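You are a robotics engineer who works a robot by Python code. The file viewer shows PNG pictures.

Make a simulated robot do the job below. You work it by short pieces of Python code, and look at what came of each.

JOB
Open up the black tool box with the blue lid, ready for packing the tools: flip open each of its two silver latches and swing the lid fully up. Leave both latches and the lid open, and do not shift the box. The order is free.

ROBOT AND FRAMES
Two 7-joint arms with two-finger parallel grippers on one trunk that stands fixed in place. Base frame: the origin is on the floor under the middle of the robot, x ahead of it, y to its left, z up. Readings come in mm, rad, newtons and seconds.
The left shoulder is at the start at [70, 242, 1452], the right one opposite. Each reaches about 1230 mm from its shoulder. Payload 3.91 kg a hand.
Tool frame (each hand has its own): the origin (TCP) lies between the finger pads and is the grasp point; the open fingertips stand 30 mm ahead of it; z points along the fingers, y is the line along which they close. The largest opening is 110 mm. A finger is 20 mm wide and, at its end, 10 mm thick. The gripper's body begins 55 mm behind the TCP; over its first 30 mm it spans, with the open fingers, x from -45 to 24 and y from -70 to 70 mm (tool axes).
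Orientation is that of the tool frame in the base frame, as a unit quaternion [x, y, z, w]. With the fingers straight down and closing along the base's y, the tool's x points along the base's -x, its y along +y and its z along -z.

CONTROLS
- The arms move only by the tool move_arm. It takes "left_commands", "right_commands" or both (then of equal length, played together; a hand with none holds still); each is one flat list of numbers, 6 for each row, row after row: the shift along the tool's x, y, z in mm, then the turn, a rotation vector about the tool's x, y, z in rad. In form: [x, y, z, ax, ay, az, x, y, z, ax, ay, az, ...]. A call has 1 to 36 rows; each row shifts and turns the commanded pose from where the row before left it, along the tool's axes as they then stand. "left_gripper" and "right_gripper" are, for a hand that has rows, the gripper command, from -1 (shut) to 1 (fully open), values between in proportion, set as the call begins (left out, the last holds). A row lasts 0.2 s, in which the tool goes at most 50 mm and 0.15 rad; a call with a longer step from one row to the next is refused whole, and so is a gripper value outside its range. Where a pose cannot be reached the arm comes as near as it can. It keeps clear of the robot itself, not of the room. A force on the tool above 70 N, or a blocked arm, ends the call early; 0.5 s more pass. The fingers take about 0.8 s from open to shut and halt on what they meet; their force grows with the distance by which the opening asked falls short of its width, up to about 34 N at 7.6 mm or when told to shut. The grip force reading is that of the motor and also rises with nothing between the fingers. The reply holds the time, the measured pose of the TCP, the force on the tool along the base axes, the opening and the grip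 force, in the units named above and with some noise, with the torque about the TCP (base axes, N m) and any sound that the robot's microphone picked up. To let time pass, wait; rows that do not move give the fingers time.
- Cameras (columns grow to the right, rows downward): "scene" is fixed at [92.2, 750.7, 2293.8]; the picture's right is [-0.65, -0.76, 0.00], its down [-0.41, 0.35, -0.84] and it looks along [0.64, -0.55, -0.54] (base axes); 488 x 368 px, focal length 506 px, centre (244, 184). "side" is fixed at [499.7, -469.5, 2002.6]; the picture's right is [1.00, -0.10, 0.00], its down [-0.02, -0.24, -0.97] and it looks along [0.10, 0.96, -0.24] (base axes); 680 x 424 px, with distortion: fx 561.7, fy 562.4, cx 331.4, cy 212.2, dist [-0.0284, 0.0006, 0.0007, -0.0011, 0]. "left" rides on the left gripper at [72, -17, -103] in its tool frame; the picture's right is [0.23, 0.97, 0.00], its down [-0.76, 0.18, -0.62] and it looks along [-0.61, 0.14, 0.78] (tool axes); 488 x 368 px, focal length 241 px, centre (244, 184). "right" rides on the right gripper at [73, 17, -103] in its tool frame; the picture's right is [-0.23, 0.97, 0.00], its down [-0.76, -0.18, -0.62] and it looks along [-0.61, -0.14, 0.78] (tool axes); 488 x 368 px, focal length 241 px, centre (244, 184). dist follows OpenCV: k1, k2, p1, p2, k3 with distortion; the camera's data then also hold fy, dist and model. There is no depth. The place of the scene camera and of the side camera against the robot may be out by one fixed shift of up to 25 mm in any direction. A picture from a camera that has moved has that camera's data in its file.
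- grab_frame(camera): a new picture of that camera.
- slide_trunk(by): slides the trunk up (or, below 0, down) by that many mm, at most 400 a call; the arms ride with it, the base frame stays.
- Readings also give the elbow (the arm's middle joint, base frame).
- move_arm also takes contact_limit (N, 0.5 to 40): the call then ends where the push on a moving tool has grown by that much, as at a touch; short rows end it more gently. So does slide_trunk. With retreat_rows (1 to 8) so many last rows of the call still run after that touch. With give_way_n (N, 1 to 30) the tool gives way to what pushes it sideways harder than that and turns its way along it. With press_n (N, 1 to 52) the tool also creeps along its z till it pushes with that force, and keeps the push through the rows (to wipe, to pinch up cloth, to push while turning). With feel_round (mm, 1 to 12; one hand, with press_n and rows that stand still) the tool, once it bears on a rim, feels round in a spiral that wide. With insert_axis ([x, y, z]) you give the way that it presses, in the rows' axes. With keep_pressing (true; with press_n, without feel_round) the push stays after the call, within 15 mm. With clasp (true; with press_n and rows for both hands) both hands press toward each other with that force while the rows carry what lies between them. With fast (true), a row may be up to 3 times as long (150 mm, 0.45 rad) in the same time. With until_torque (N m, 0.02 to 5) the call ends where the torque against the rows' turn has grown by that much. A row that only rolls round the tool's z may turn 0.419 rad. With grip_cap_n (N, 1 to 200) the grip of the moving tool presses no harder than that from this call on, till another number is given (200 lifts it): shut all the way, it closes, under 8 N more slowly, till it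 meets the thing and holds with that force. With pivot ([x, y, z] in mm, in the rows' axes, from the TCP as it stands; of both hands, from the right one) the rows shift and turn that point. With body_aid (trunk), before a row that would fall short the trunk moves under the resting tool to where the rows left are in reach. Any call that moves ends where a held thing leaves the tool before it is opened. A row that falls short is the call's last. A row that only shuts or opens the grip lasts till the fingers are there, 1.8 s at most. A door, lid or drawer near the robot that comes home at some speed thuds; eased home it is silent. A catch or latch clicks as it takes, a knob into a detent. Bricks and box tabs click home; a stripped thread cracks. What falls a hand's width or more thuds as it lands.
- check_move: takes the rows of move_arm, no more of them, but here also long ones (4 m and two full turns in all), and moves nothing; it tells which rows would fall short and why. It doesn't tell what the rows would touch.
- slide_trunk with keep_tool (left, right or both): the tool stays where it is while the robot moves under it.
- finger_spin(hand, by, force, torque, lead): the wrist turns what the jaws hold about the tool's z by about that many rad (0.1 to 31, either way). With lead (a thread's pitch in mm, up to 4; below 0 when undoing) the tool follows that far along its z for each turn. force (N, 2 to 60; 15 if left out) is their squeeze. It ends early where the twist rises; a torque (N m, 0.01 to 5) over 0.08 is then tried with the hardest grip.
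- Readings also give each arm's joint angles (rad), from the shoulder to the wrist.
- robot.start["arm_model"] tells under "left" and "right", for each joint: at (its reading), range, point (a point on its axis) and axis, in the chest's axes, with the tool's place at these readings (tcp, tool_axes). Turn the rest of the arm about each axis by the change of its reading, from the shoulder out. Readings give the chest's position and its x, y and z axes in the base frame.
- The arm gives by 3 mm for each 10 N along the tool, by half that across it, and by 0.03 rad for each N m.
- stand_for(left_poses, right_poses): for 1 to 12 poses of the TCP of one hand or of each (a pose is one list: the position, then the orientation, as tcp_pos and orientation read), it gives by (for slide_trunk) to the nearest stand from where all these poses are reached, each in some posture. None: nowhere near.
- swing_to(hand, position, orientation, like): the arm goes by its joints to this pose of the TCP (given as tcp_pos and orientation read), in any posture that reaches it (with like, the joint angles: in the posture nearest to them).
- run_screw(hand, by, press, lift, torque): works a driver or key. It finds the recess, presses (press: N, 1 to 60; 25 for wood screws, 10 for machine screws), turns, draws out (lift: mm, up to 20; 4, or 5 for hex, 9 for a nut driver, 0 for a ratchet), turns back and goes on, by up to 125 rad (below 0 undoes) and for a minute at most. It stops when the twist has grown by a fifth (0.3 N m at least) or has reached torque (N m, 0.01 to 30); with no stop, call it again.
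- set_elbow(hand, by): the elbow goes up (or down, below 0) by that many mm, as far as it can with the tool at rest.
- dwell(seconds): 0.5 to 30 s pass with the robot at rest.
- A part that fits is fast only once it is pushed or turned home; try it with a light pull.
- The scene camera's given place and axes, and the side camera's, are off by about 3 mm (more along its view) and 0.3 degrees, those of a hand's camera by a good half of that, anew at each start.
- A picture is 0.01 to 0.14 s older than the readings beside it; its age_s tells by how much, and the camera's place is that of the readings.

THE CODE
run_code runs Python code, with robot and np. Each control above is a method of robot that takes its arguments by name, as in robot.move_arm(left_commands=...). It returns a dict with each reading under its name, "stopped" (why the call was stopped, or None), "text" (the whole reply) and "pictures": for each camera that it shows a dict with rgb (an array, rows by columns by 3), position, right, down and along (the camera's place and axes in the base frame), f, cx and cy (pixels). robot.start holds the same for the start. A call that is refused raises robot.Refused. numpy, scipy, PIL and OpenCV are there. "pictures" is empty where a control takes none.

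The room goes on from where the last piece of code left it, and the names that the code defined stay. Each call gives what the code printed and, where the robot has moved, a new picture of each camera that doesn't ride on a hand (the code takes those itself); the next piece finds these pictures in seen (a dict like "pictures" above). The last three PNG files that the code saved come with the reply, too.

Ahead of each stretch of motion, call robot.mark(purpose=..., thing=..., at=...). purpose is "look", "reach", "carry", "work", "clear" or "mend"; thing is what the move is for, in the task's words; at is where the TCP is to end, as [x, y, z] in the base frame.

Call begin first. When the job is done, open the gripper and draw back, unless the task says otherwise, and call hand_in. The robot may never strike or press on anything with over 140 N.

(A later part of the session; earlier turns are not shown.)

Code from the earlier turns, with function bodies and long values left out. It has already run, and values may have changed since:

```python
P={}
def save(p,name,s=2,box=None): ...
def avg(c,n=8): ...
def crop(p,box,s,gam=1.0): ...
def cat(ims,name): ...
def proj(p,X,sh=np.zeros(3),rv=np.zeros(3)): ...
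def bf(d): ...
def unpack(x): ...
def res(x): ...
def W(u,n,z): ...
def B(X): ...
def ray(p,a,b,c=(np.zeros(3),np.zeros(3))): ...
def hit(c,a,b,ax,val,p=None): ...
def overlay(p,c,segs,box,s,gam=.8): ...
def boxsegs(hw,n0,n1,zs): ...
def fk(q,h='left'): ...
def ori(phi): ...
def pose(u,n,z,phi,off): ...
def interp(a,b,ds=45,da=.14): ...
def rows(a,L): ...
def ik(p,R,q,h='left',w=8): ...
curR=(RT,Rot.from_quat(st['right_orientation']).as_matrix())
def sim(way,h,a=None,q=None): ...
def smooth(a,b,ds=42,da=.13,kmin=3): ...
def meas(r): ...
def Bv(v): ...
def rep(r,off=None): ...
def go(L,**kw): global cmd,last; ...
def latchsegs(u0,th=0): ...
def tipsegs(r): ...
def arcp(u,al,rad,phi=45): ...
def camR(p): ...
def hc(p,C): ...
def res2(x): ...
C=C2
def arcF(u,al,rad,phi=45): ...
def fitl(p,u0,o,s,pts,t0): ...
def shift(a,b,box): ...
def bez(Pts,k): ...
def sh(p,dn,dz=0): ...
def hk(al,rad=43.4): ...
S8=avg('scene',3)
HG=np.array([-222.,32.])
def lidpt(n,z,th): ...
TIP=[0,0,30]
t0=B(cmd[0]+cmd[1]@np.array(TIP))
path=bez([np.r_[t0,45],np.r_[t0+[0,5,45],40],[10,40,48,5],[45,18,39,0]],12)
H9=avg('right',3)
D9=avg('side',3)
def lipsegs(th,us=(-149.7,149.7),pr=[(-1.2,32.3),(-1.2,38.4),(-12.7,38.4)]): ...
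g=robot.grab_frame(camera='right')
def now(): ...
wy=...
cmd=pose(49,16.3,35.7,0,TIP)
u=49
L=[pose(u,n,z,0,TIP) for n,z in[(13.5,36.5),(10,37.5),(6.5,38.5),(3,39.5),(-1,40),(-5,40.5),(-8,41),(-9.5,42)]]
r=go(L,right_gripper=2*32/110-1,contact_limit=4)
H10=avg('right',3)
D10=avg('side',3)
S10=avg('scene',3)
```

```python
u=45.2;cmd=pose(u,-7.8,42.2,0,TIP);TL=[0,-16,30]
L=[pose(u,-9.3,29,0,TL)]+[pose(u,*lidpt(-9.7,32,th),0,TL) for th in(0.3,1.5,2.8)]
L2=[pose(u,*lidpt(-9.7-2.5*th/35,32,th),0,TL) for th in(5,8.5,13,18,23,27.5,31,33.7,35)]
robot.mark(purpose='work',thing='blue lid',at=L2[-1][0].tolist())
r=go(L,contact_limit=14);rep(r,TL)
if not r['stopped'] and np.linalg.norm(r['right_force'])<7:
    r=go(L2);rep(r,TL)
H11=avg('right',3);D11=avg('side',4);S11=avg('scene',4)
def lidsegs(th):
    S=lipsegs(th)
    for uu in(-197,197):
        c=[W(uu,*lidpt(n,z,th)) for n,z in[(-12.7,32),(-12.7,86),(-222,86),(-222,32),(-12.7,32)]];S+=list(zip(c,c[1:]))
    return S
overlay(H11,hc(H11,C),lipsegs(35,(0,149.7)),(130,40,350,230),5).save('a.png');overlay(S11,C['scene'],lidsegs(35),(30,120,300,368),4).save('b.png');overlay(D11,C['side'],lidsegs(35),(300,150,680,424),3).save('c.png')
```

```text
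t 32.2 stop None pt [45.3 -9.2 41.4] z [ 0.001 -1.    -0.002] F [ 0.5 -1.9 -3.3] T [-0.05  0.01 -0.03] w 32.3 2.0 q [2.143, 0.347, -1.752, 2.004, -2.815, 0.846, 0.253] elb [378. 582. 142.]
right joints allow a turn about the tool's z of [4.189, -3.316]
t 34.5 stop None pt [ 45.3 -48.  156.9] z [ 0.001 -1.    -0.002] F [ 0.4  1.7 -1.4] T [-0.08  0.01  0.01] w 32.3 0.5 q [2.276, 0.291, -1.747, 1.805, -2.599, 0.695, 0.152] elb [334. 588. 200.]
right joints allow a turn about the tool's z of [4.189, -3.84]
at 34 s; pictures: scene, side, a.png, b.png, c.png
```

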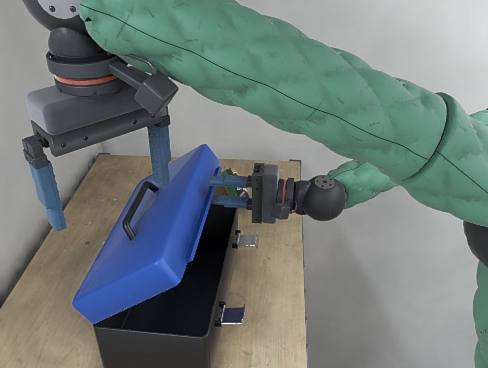

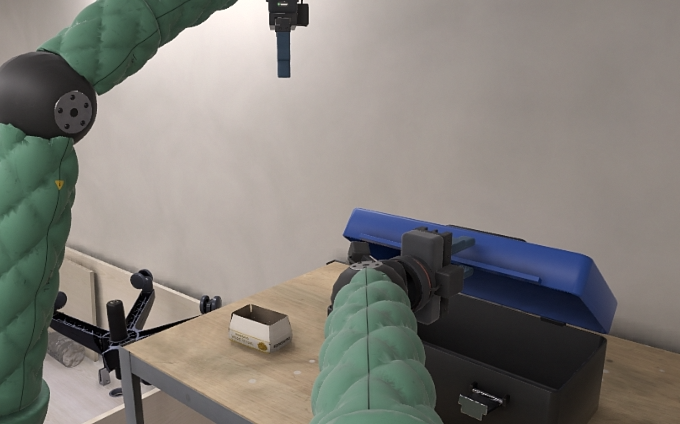

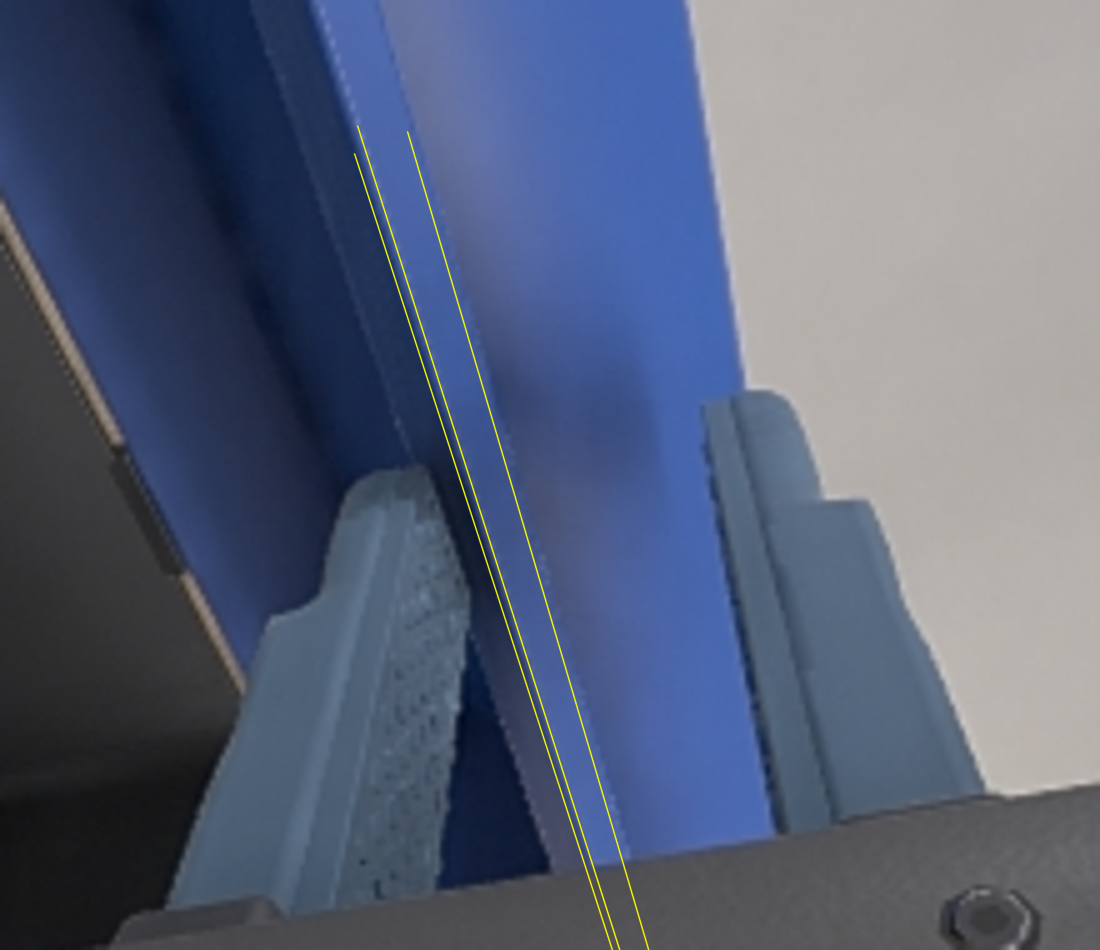

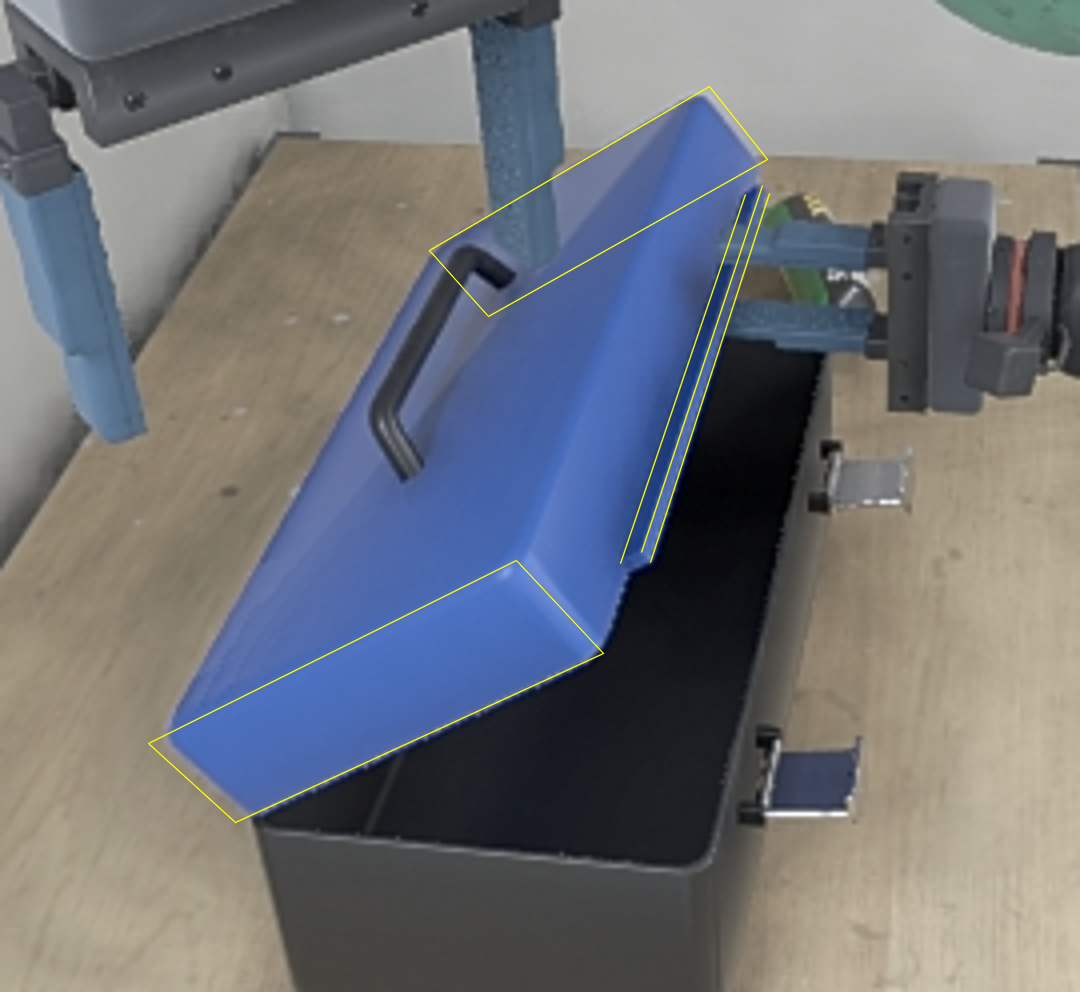

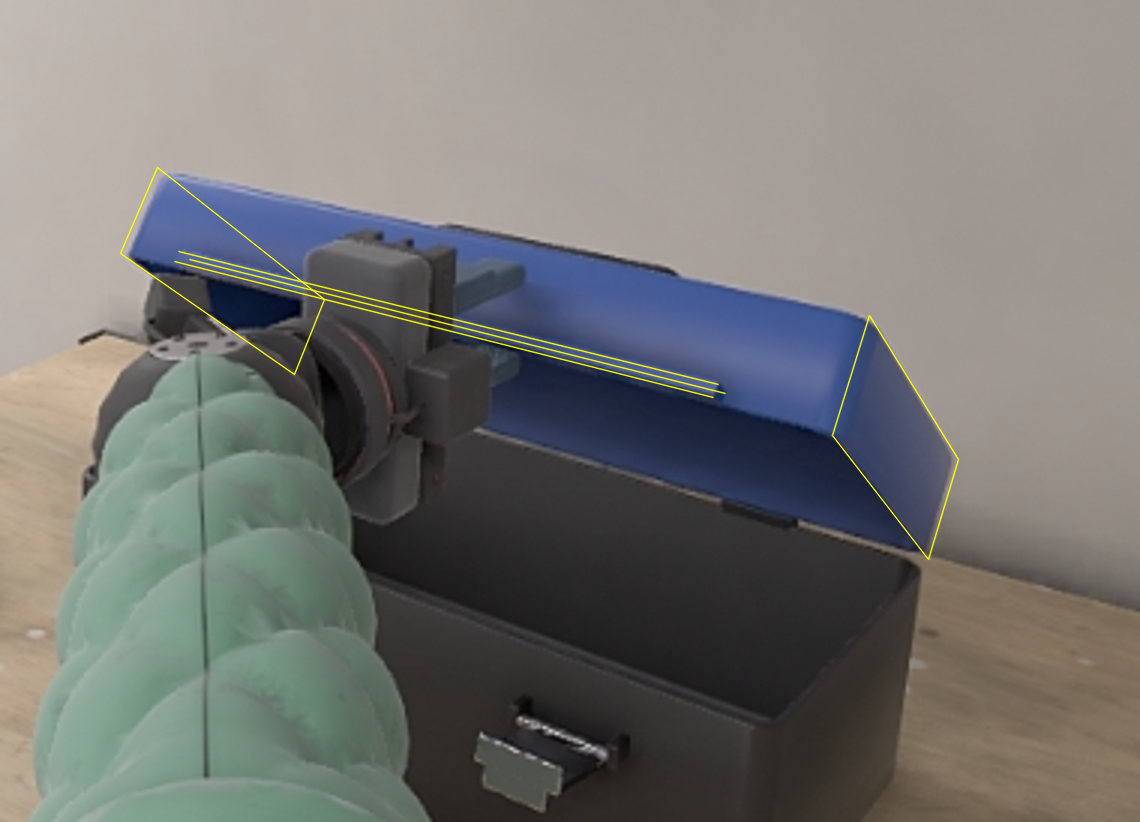

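```python
def ray2(p,c,a,b):
    o,d=ray(p,a,b,c);return B(o),Bv(d)
print('hinge side',[hit('side',300+a/3,150+b/3,2,32,D11) for a,b in[(724,505),(796,524)]])
for a,b in[(117,450),(174,572)]:
    o,d=ray2(H11,hc(H11,C),130+a/5,40+b/5);print('hinge hand',o+d*(32-o[2])/d[2])
o1,d1=ray2(D11,C['side'],300+760/3,150+514.5/3);o2,d2=ray2(H11,hc(H11,C),130+147/5,40+514/5)
t=np.linalg.lstsq(np.c_[d1,-d2],o2-o1,rcond=None)[0];print(o1+d1*t[0],o2+d2*t[1])
for th in(34.5,35):
  nrm=np.array([0,-np.sin(np.radians(th)),np.cos(np.radians(th))]);h0=np.r_[0,HG]
  for a,b in[(255,0),(410,455),(310,0),(420,340)]:
    o,d=ray2(H11,hc(H11,C),130+a/5,40+b/5);X=o+d*((h0-o)@nrm)/(d@nrm);print(th,X,np.linalg.norm(X[1:]-HG)+HG[0])
print(shift(S8,S11,(90,335,115,366)),shift(S10,S11,(210,300,250,330)))
print(B(cmd[0]+cmd[1]@np.array(TL)),B(H11['position'])+[73,-133,-33])
```

```text
hinge side [array([  93.56 , -215.567,   32.   ]), array([ 131.602, -218.074,   32.   ])]
hinge hand [  91.09  -216.752   32.   ]
hinge hand [ 128.959 -213.717   32.   ]
[ 112.022 -219.086   30.966] [ 111.97  -218.722   30.214]
34.5 [-14.029 -45.169 153.532] -7.432277934696742
34.5 [ 33.815 -45.888 153.039] -8.304414266905724
34.5 [-13.841 -34.557 160.826] 5.444551466868319
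34.5 [ 16.79  -34.438 160.908] 5.589512400515645
35 [-13.597 -50.301 152.225] -12.393666102237205
35 [ 36.128 -51.026 151.717] -13.279162169095514
35 [-13.373 -39.564 159.743] 0.7136008037250008
35 [ 18.545 -39.443 159.828] 0.8615106180148189
[0.378 0.259] [0.237 0.163]
[ 45.2   -50.142 152.336] [ 45.597 -48.849 153.519]
at 34 s; pictures: none, as the robot has not moved
```

```python
HG=np.array([-220.5,31.5])
cmd=pose(u,-49,154.5,0,TL)
L=[pose(u,*lidpt(-15,32,th),0,[0,y,z]) for th,y,z in[(37,-16,31.5),(39.5,-13,29.5),(42.5,-10,27),(46,-10,24),(49.5,-10,21),(52.5,-10,18.5),(54.7,-10,17),(56,-10,16)]]
print(np.array(rows(cmd,L)).reshape(-1,6)[:,:3].round(1))
robot.mark(purpose='work',thing='blue lid',at=L[-1][0].tolist())
r=go(L,right_gripper=2*20/110-1);rep(r,[0,-10,16]);print(lidpt(-15,32,56))
def look(th):
    global H,Dd,Ss
    H=avg('right',3);Dd=avg('side',4);Ss=avg('scene',4)
    overlay(H,hc(H,C),lipsegs(th,(0,149.7),[(-15,32),(-1.2,32.3),(-1.2,38.4)]),(130,40,350,230),5).save('a.png');overlay(Ss,C['scene'],lidsegs(th),(0,90,300,368),3).save('b.png');overlay(Dd,C['side'],lidsegs(th),(300,120,680,424),3).save('c.png')
    print('box shift px',shift(S10,Ss,(212,300,250,330)),shift(S11,Ss,(92,335,115,366)),shift(D11,Dd,(452,378,512,424)))
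look(56)
```

```text
[[-0.   1.1  6.2]
 [-0.   4.   7.6]
 [ 0.   5.1  9.6]
 [ 0.   9.  11.8]
 [-0.   8.4 12.3]
 [-0.   6.8 10.9]
 [-0.   4.7  7.9]
 [-0.   2.6  4.8]]
t 36.5 stop None pt [  44.3 -106.9  200.9] z [ 0.003 -1.    -0.004] F [ 1.5 -0.  -2.1] T [-0.01  0.03  0.02] w 20.4 0.8 q [2.3, 0.175, -1.78, 1.578, -2.501, 0.581, 0.086] elb [288. 543. 215.]
right joints allow a turn about the tool's z of [4.189, -3.84]
(np.float64(-106.00037712303906), np.float64(202.14681761179645))
box shift px [0.291 0.14 ] [-0.059 -0.27 ] [0.112 0.037]
at 36 s; pictures: scene, side, a.png, b.png, c.png
```

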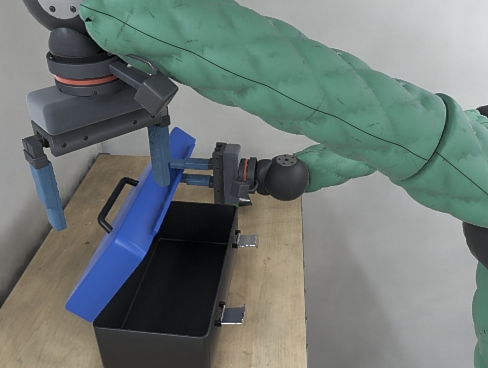

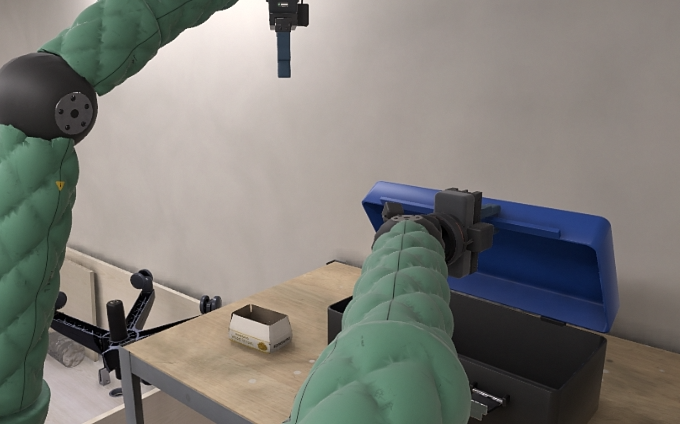

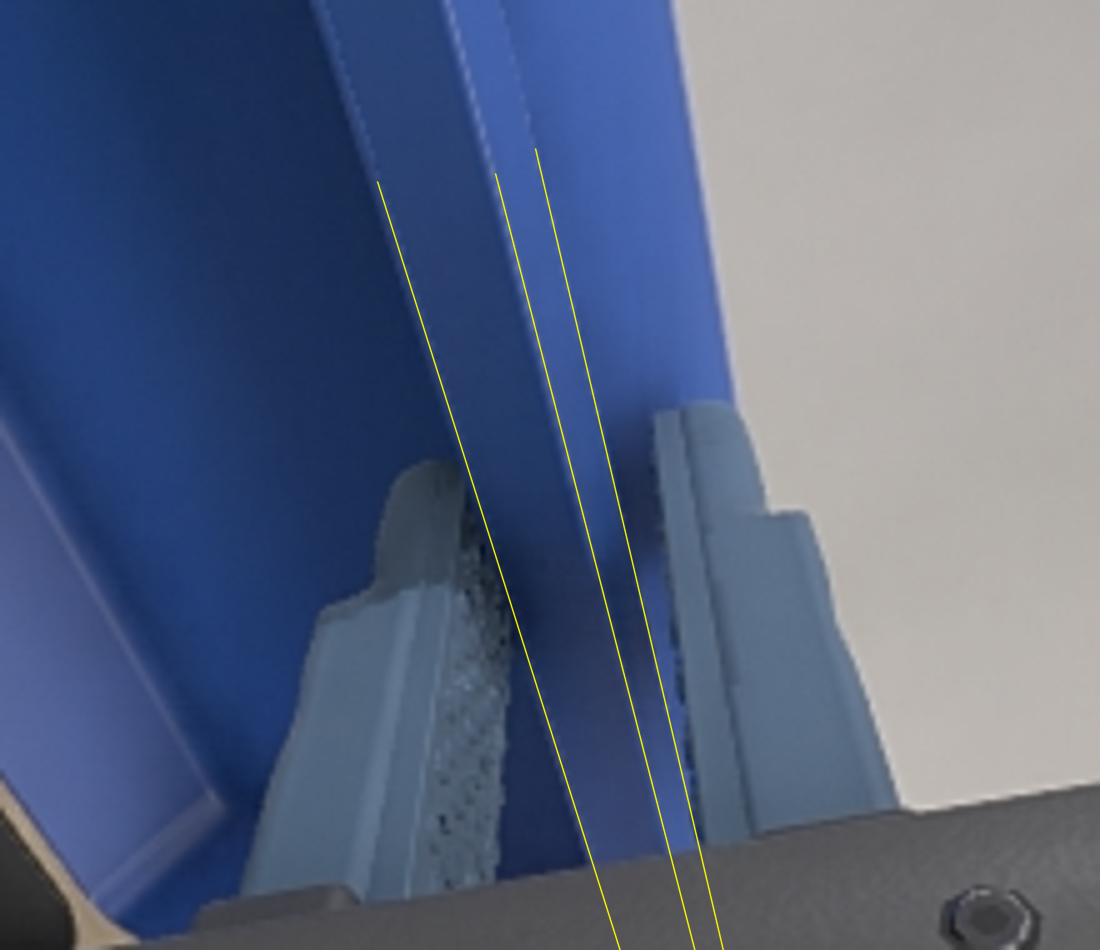

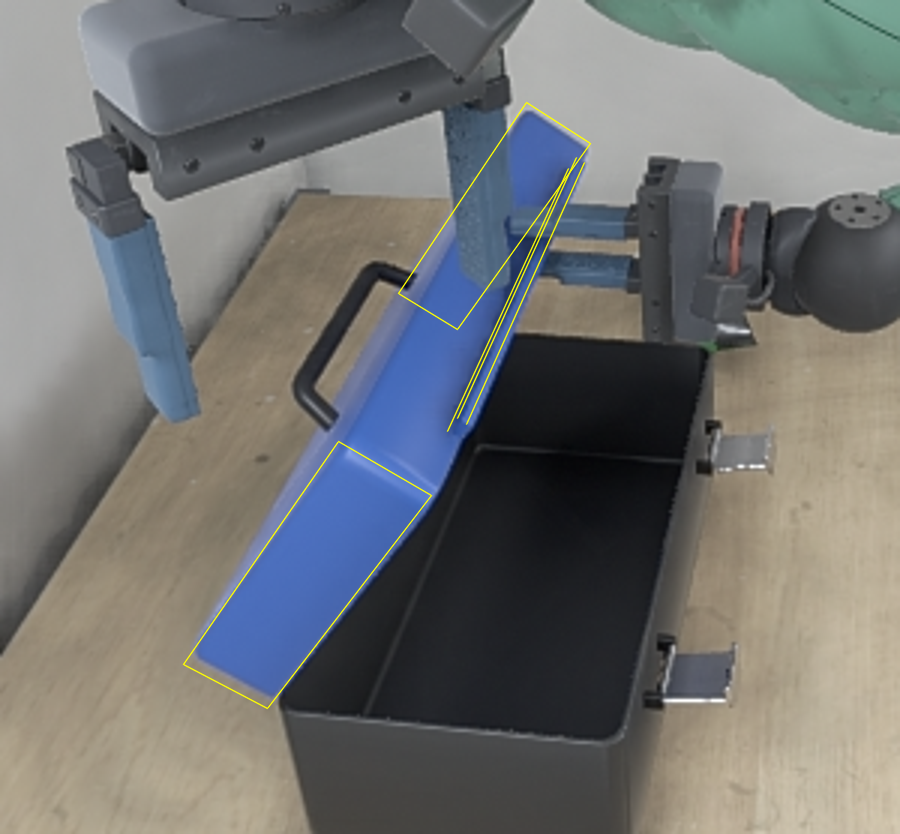

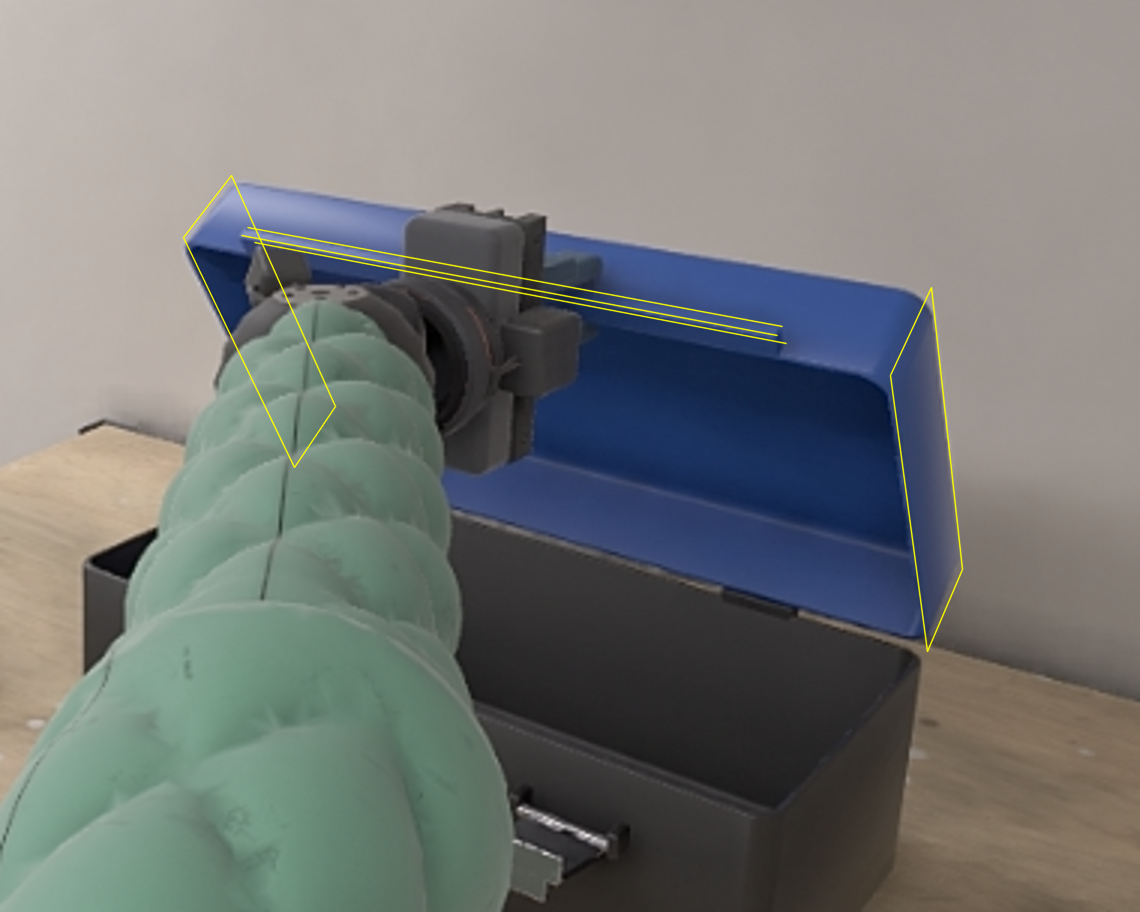

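```python
PI=[0,-7.5,16]
def phi(th):return np.interp(th,[56,88,100,110,115],[0,15,21,26,28])
def lp(th,dr=0,dn=0):return sh(pose(u,*lidpt(-15+dr,32,th),phi(th),PI),dn)
L=[pose(u,*lidpt(-15,32,56),0,[0,y,16]) for y in(-9.2,-8.3,-7.5,-7.5,-7.5)]
L2=[lp(th) for th in(57.5,60.5,64.5,69,73.5,78,82,85,87,88)]
robot.mark(purpose='work',thing='blue lid',at=L2[-1][0].tolist())
r=go(L,right_gripper=-1,grip_cap_n=6);rep(r,PI)
if not r['stopped'] and 11<r['right_width']<17.5 and np.linalg.norm(r['right_force'])<5:
    r=go(L2);rep(r,PI);print(lidpt(-15,32,88));look(88)
else: look(56)
```

```text
t 38.0 stop None pt [  45.2 -108.1  202.1] z [ 0.002 -1.     0.001] F [1.7 0.5 0.1] T [ 0.02  0.02 -0.03] w 17.1 6.7 q [2.293, 0.176, -1.773, 1.583, -2.515, 0.588, 0.091] elb [288. 542. 215.]
left_mean force [0.29, 0.13, -0.13]
right_mean force [1.29, -1.69, 0.37]
right joints allow a turn about the tool's z of [4.189, -3.84]
t 40.4 stop None pt [  44.  -215.1  236.3] z [ 0.005 -0.966 -0.259] F [-0.2 -0.5  4.5] T [0.   0.01 0.02] w 17.1 7.8 q [2.372, -0.075, -1.923, 1.093, -1.459, 0.459, -0.775] elb [172. 476. 239.]
right joints allow a turn about the tool's z of [4.189, -2.094]
(np.float64(-213.8278488411456), np.float64(236.89226470077543))
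box shift px [ 0.636 -0.018] [0.556 1.667] [-0.279 -0.004]
at 40 s; pictures: scene, side, a.png, b.png, c.png
```

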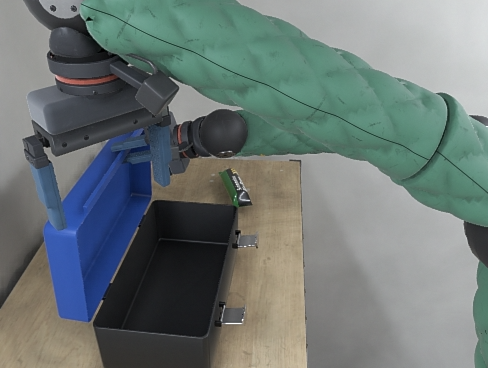

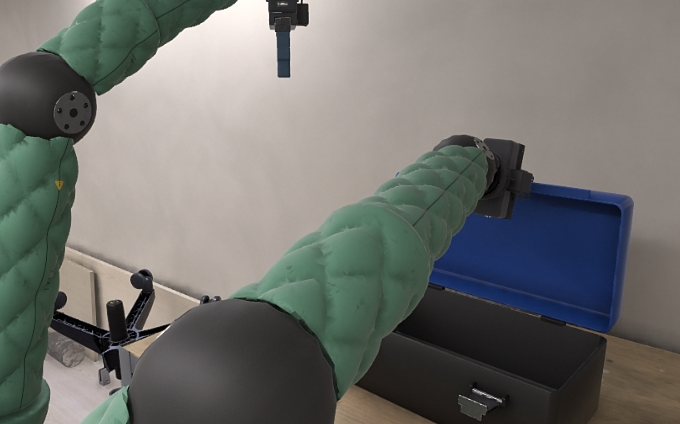

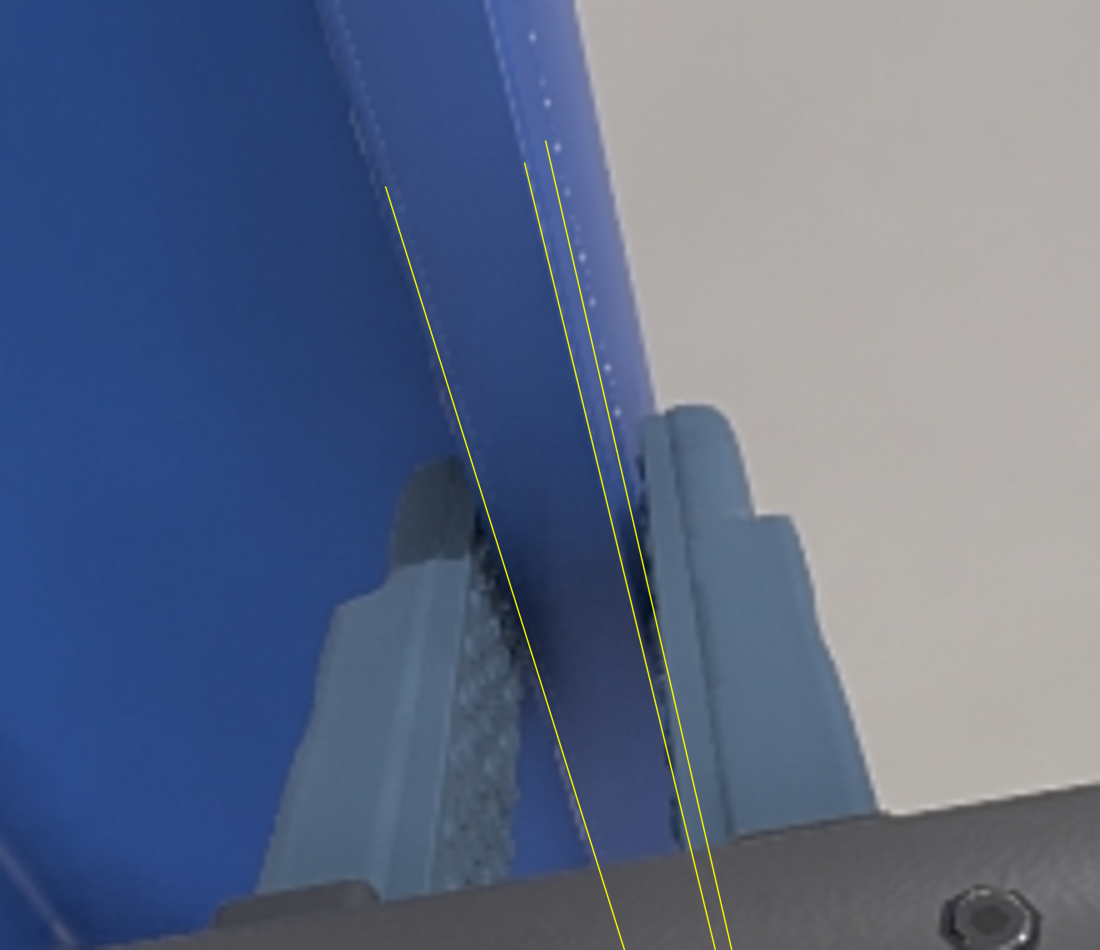

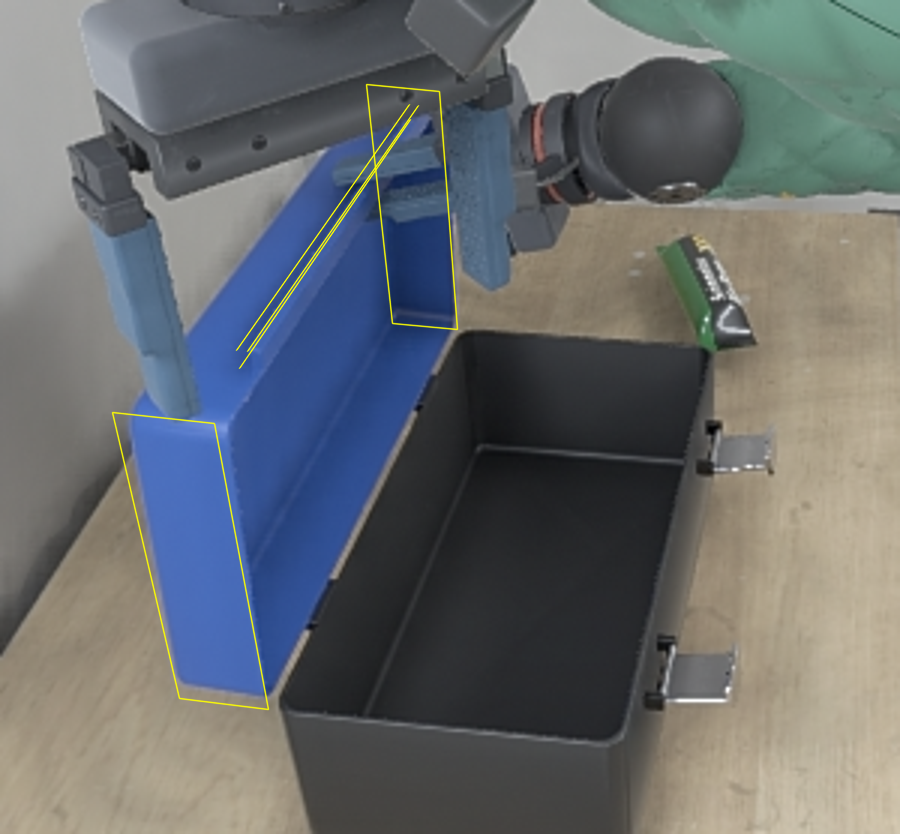

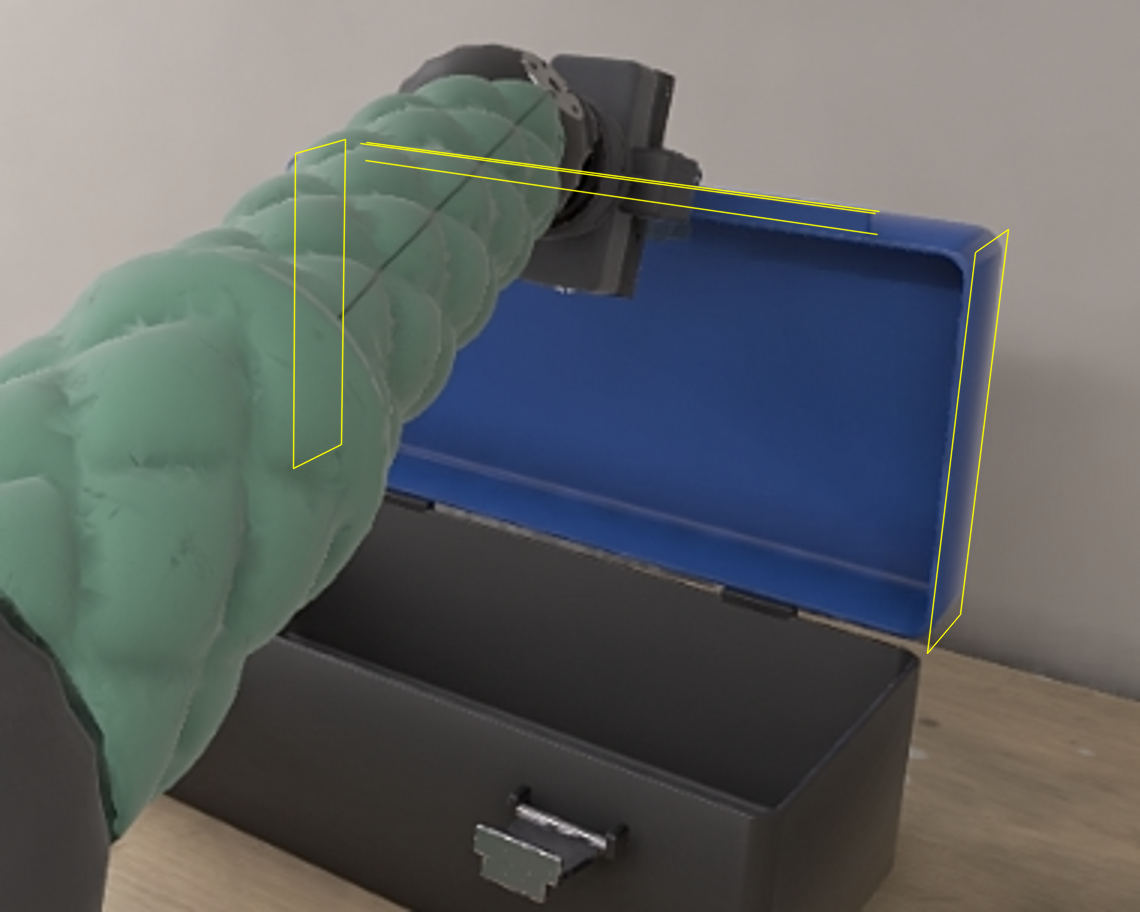

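```python
print(robot.check_move(right_commands=rows(cmd,[lp(th,.8) for th in(92,96,100,103,106,108,110,112,115)]))['text'])
S88,D88=Ss,Dd
L=[lp(th,min(.8,(th-88)*.15)) for th in np.arange(89,101.1,1.2)]
robot.mark(purpose='work',thing='blue lid',at=L[-1][0].tolist())
r=go(L,contact_limit=4);rep(r,PI)
def ang(r):
    p,R=meas(r);b=B(p+R@np.array(PI));return np.degrees(np.arctan2(b[2]-HG[1],b[1]-HG[0]))
print(ang(r));look(ang(r)-1.2)
print(shift(S88,Ss,(212,300,250,330)),shift(D88,Dd,(452,378,512,424)))
```

```text
right hand would fall short: row 8, 9 (row 8: the arm would meet the robot's body; short by 4.0 mm and 0.0 rad; no clear posture reaches the last pose from here; with body_aid the robot looks for a place from which the rows are in reach)
t 42.6 stop stopped in row 9 (right hand): the force on the tool changed by as much as was asked; the commanded pose now lies on the row's line, as far along as the tool got pt [  44.2 -243.2  236.4] z [ 0.001 -0.945 -0.328] F [-1.8 -1.   3.9] T [0.08 0.1  0.02] w 17.1 7.4 q [2.297, -0.133, -1.829, 0.935, -1.346, 0.583, -0.995] elb [164. 434. 211.]
right joints allow a turn about the tool's z of [3.84, -1.92]
stopped in row 9 (right hand) the force on the tool changed by as much as was asked; the commanded pose now lies on the row's line, as far along as the tool got
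96.31823225276055
box shift px [ 0.429 -0.037] [0.313 0.818] [-0.257  0.   ]
[-0.027 -0.015] [-0.01  -0.004]
at 43 s; pictures: scene, side, a.png, b.png, c.png
```

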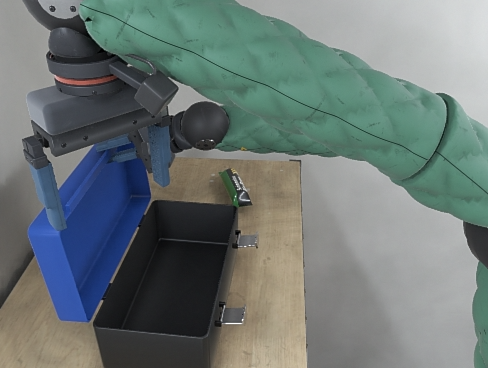

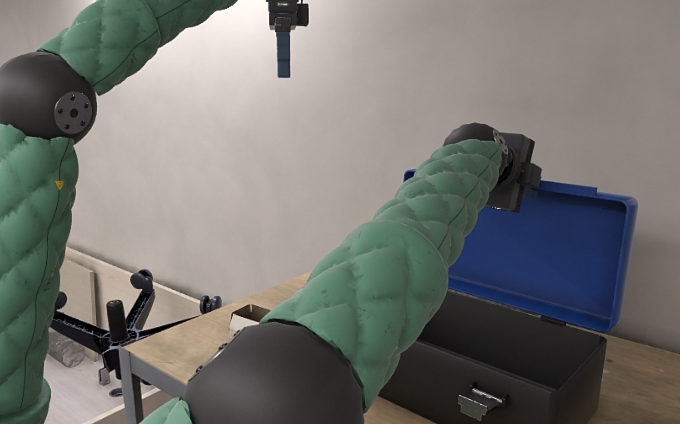

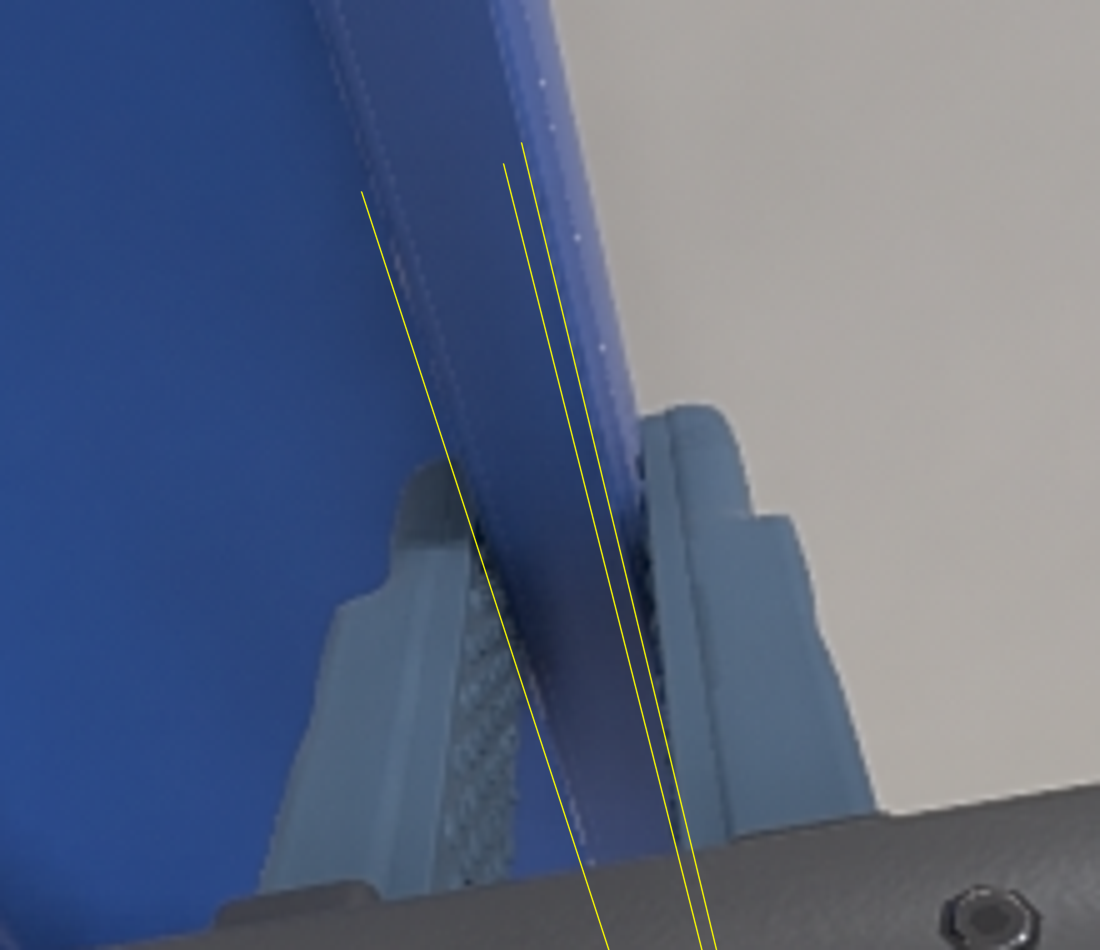

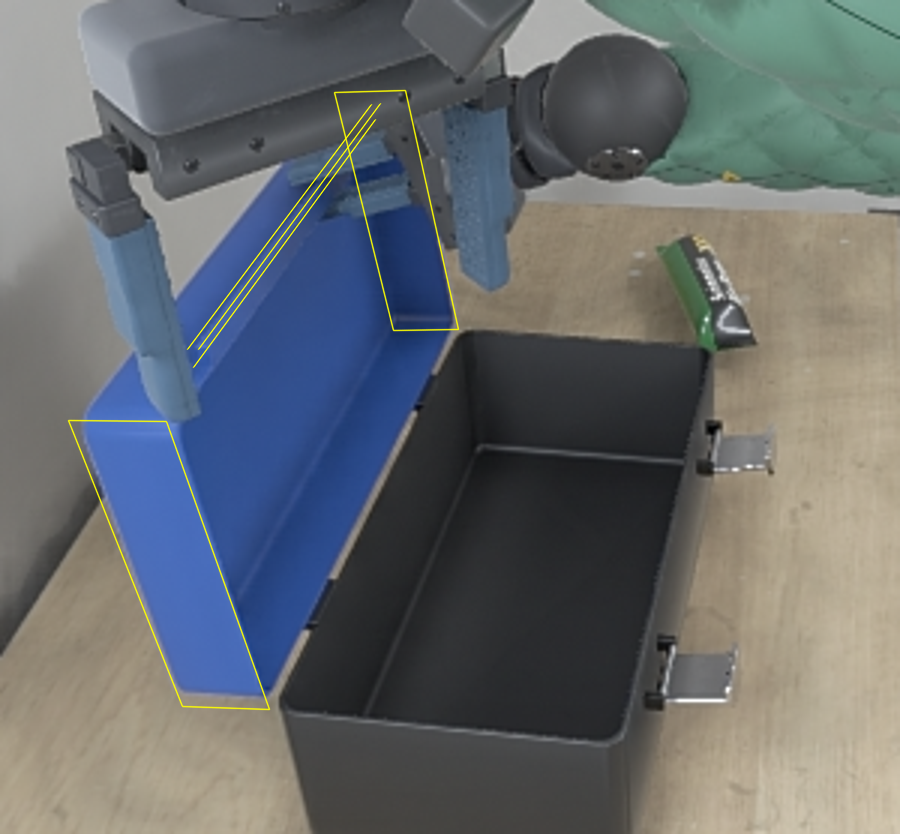

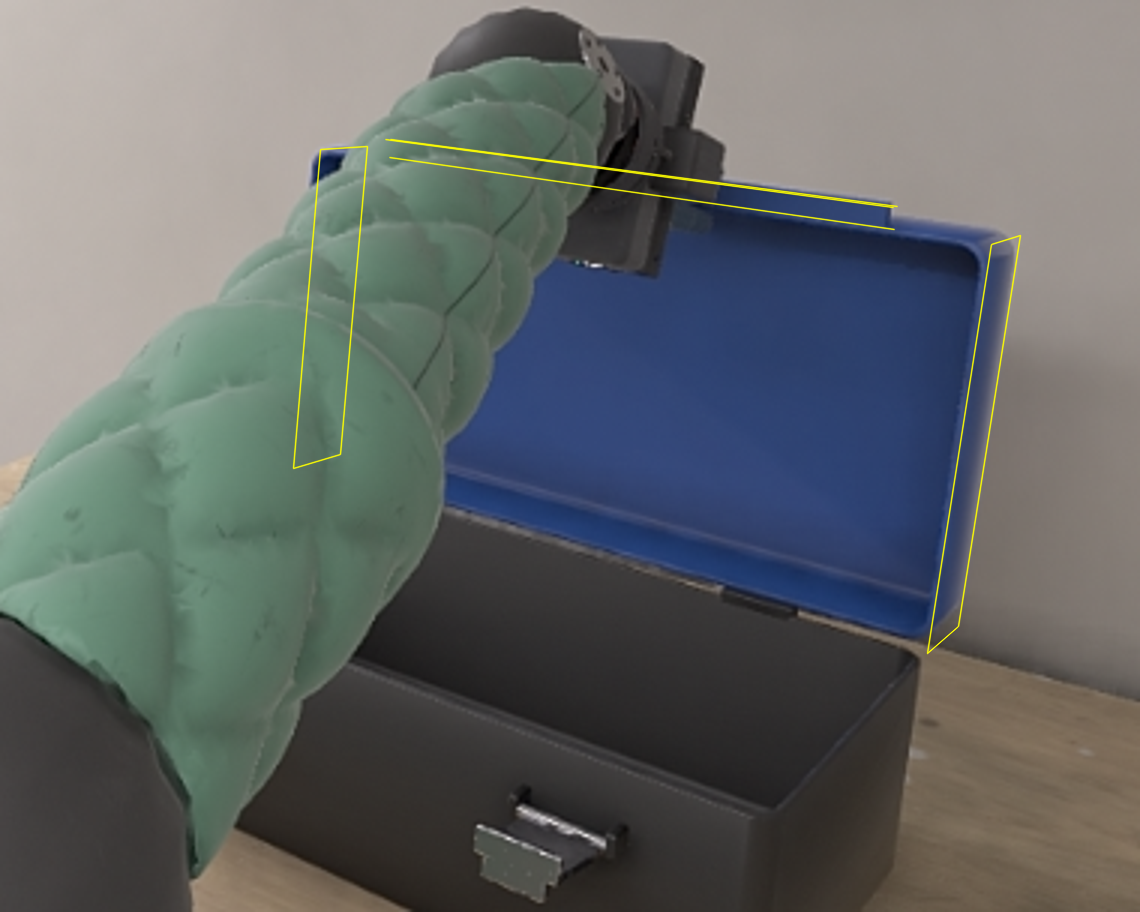

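```python
cmd=lp(96.2,.8)
L=[lp(th,1.2) for th in np.arange(97,103.1,1.0)]
robot.mark(purpose='work',thing='blue lid',at=L[-1][0].tolist())
r=go(L,contact_limit=5);rep(r,PI)
print(ang(r));look(ang(r)-1.2)
print(shift(S88,Ss,(212,300,250,330)),shift(D88,Dd,(452,378,512,424)))
```

```text
t 44.4 stop stopped in row 7 (right hand): the force on the tool changed by as much as was asked; the commanded pose now lies on the row's line, as far along as the tool got pt [  44.5 -259.7  234.7] z [ 0.002 -0.927 -0.376] F [-1.6 -1.6  2.7] T [ 0.07 -0.03  0.05] w 17.0 6.5 q [2.255, -0.182, -1.778, 0.82, -1.288, 0.667, -1.117] elb [150. 416. 189.]
right joints allow a turn about the tool's z of [3.84, -1.745]
stopped in row 7 (right hand) the force on the tool changed by as much as was asked; the commanded pose now lies on the row's line, as far along as the tool got
100.91926735754386
box shift px [ 0.401 -0.044] [0.418 0.596] [0.093 0.321]
[-0.129 -0.05 ] [0.188 0.24 ]
at 44 s; pictures: scene, side, a.png, b.png, c.png
```

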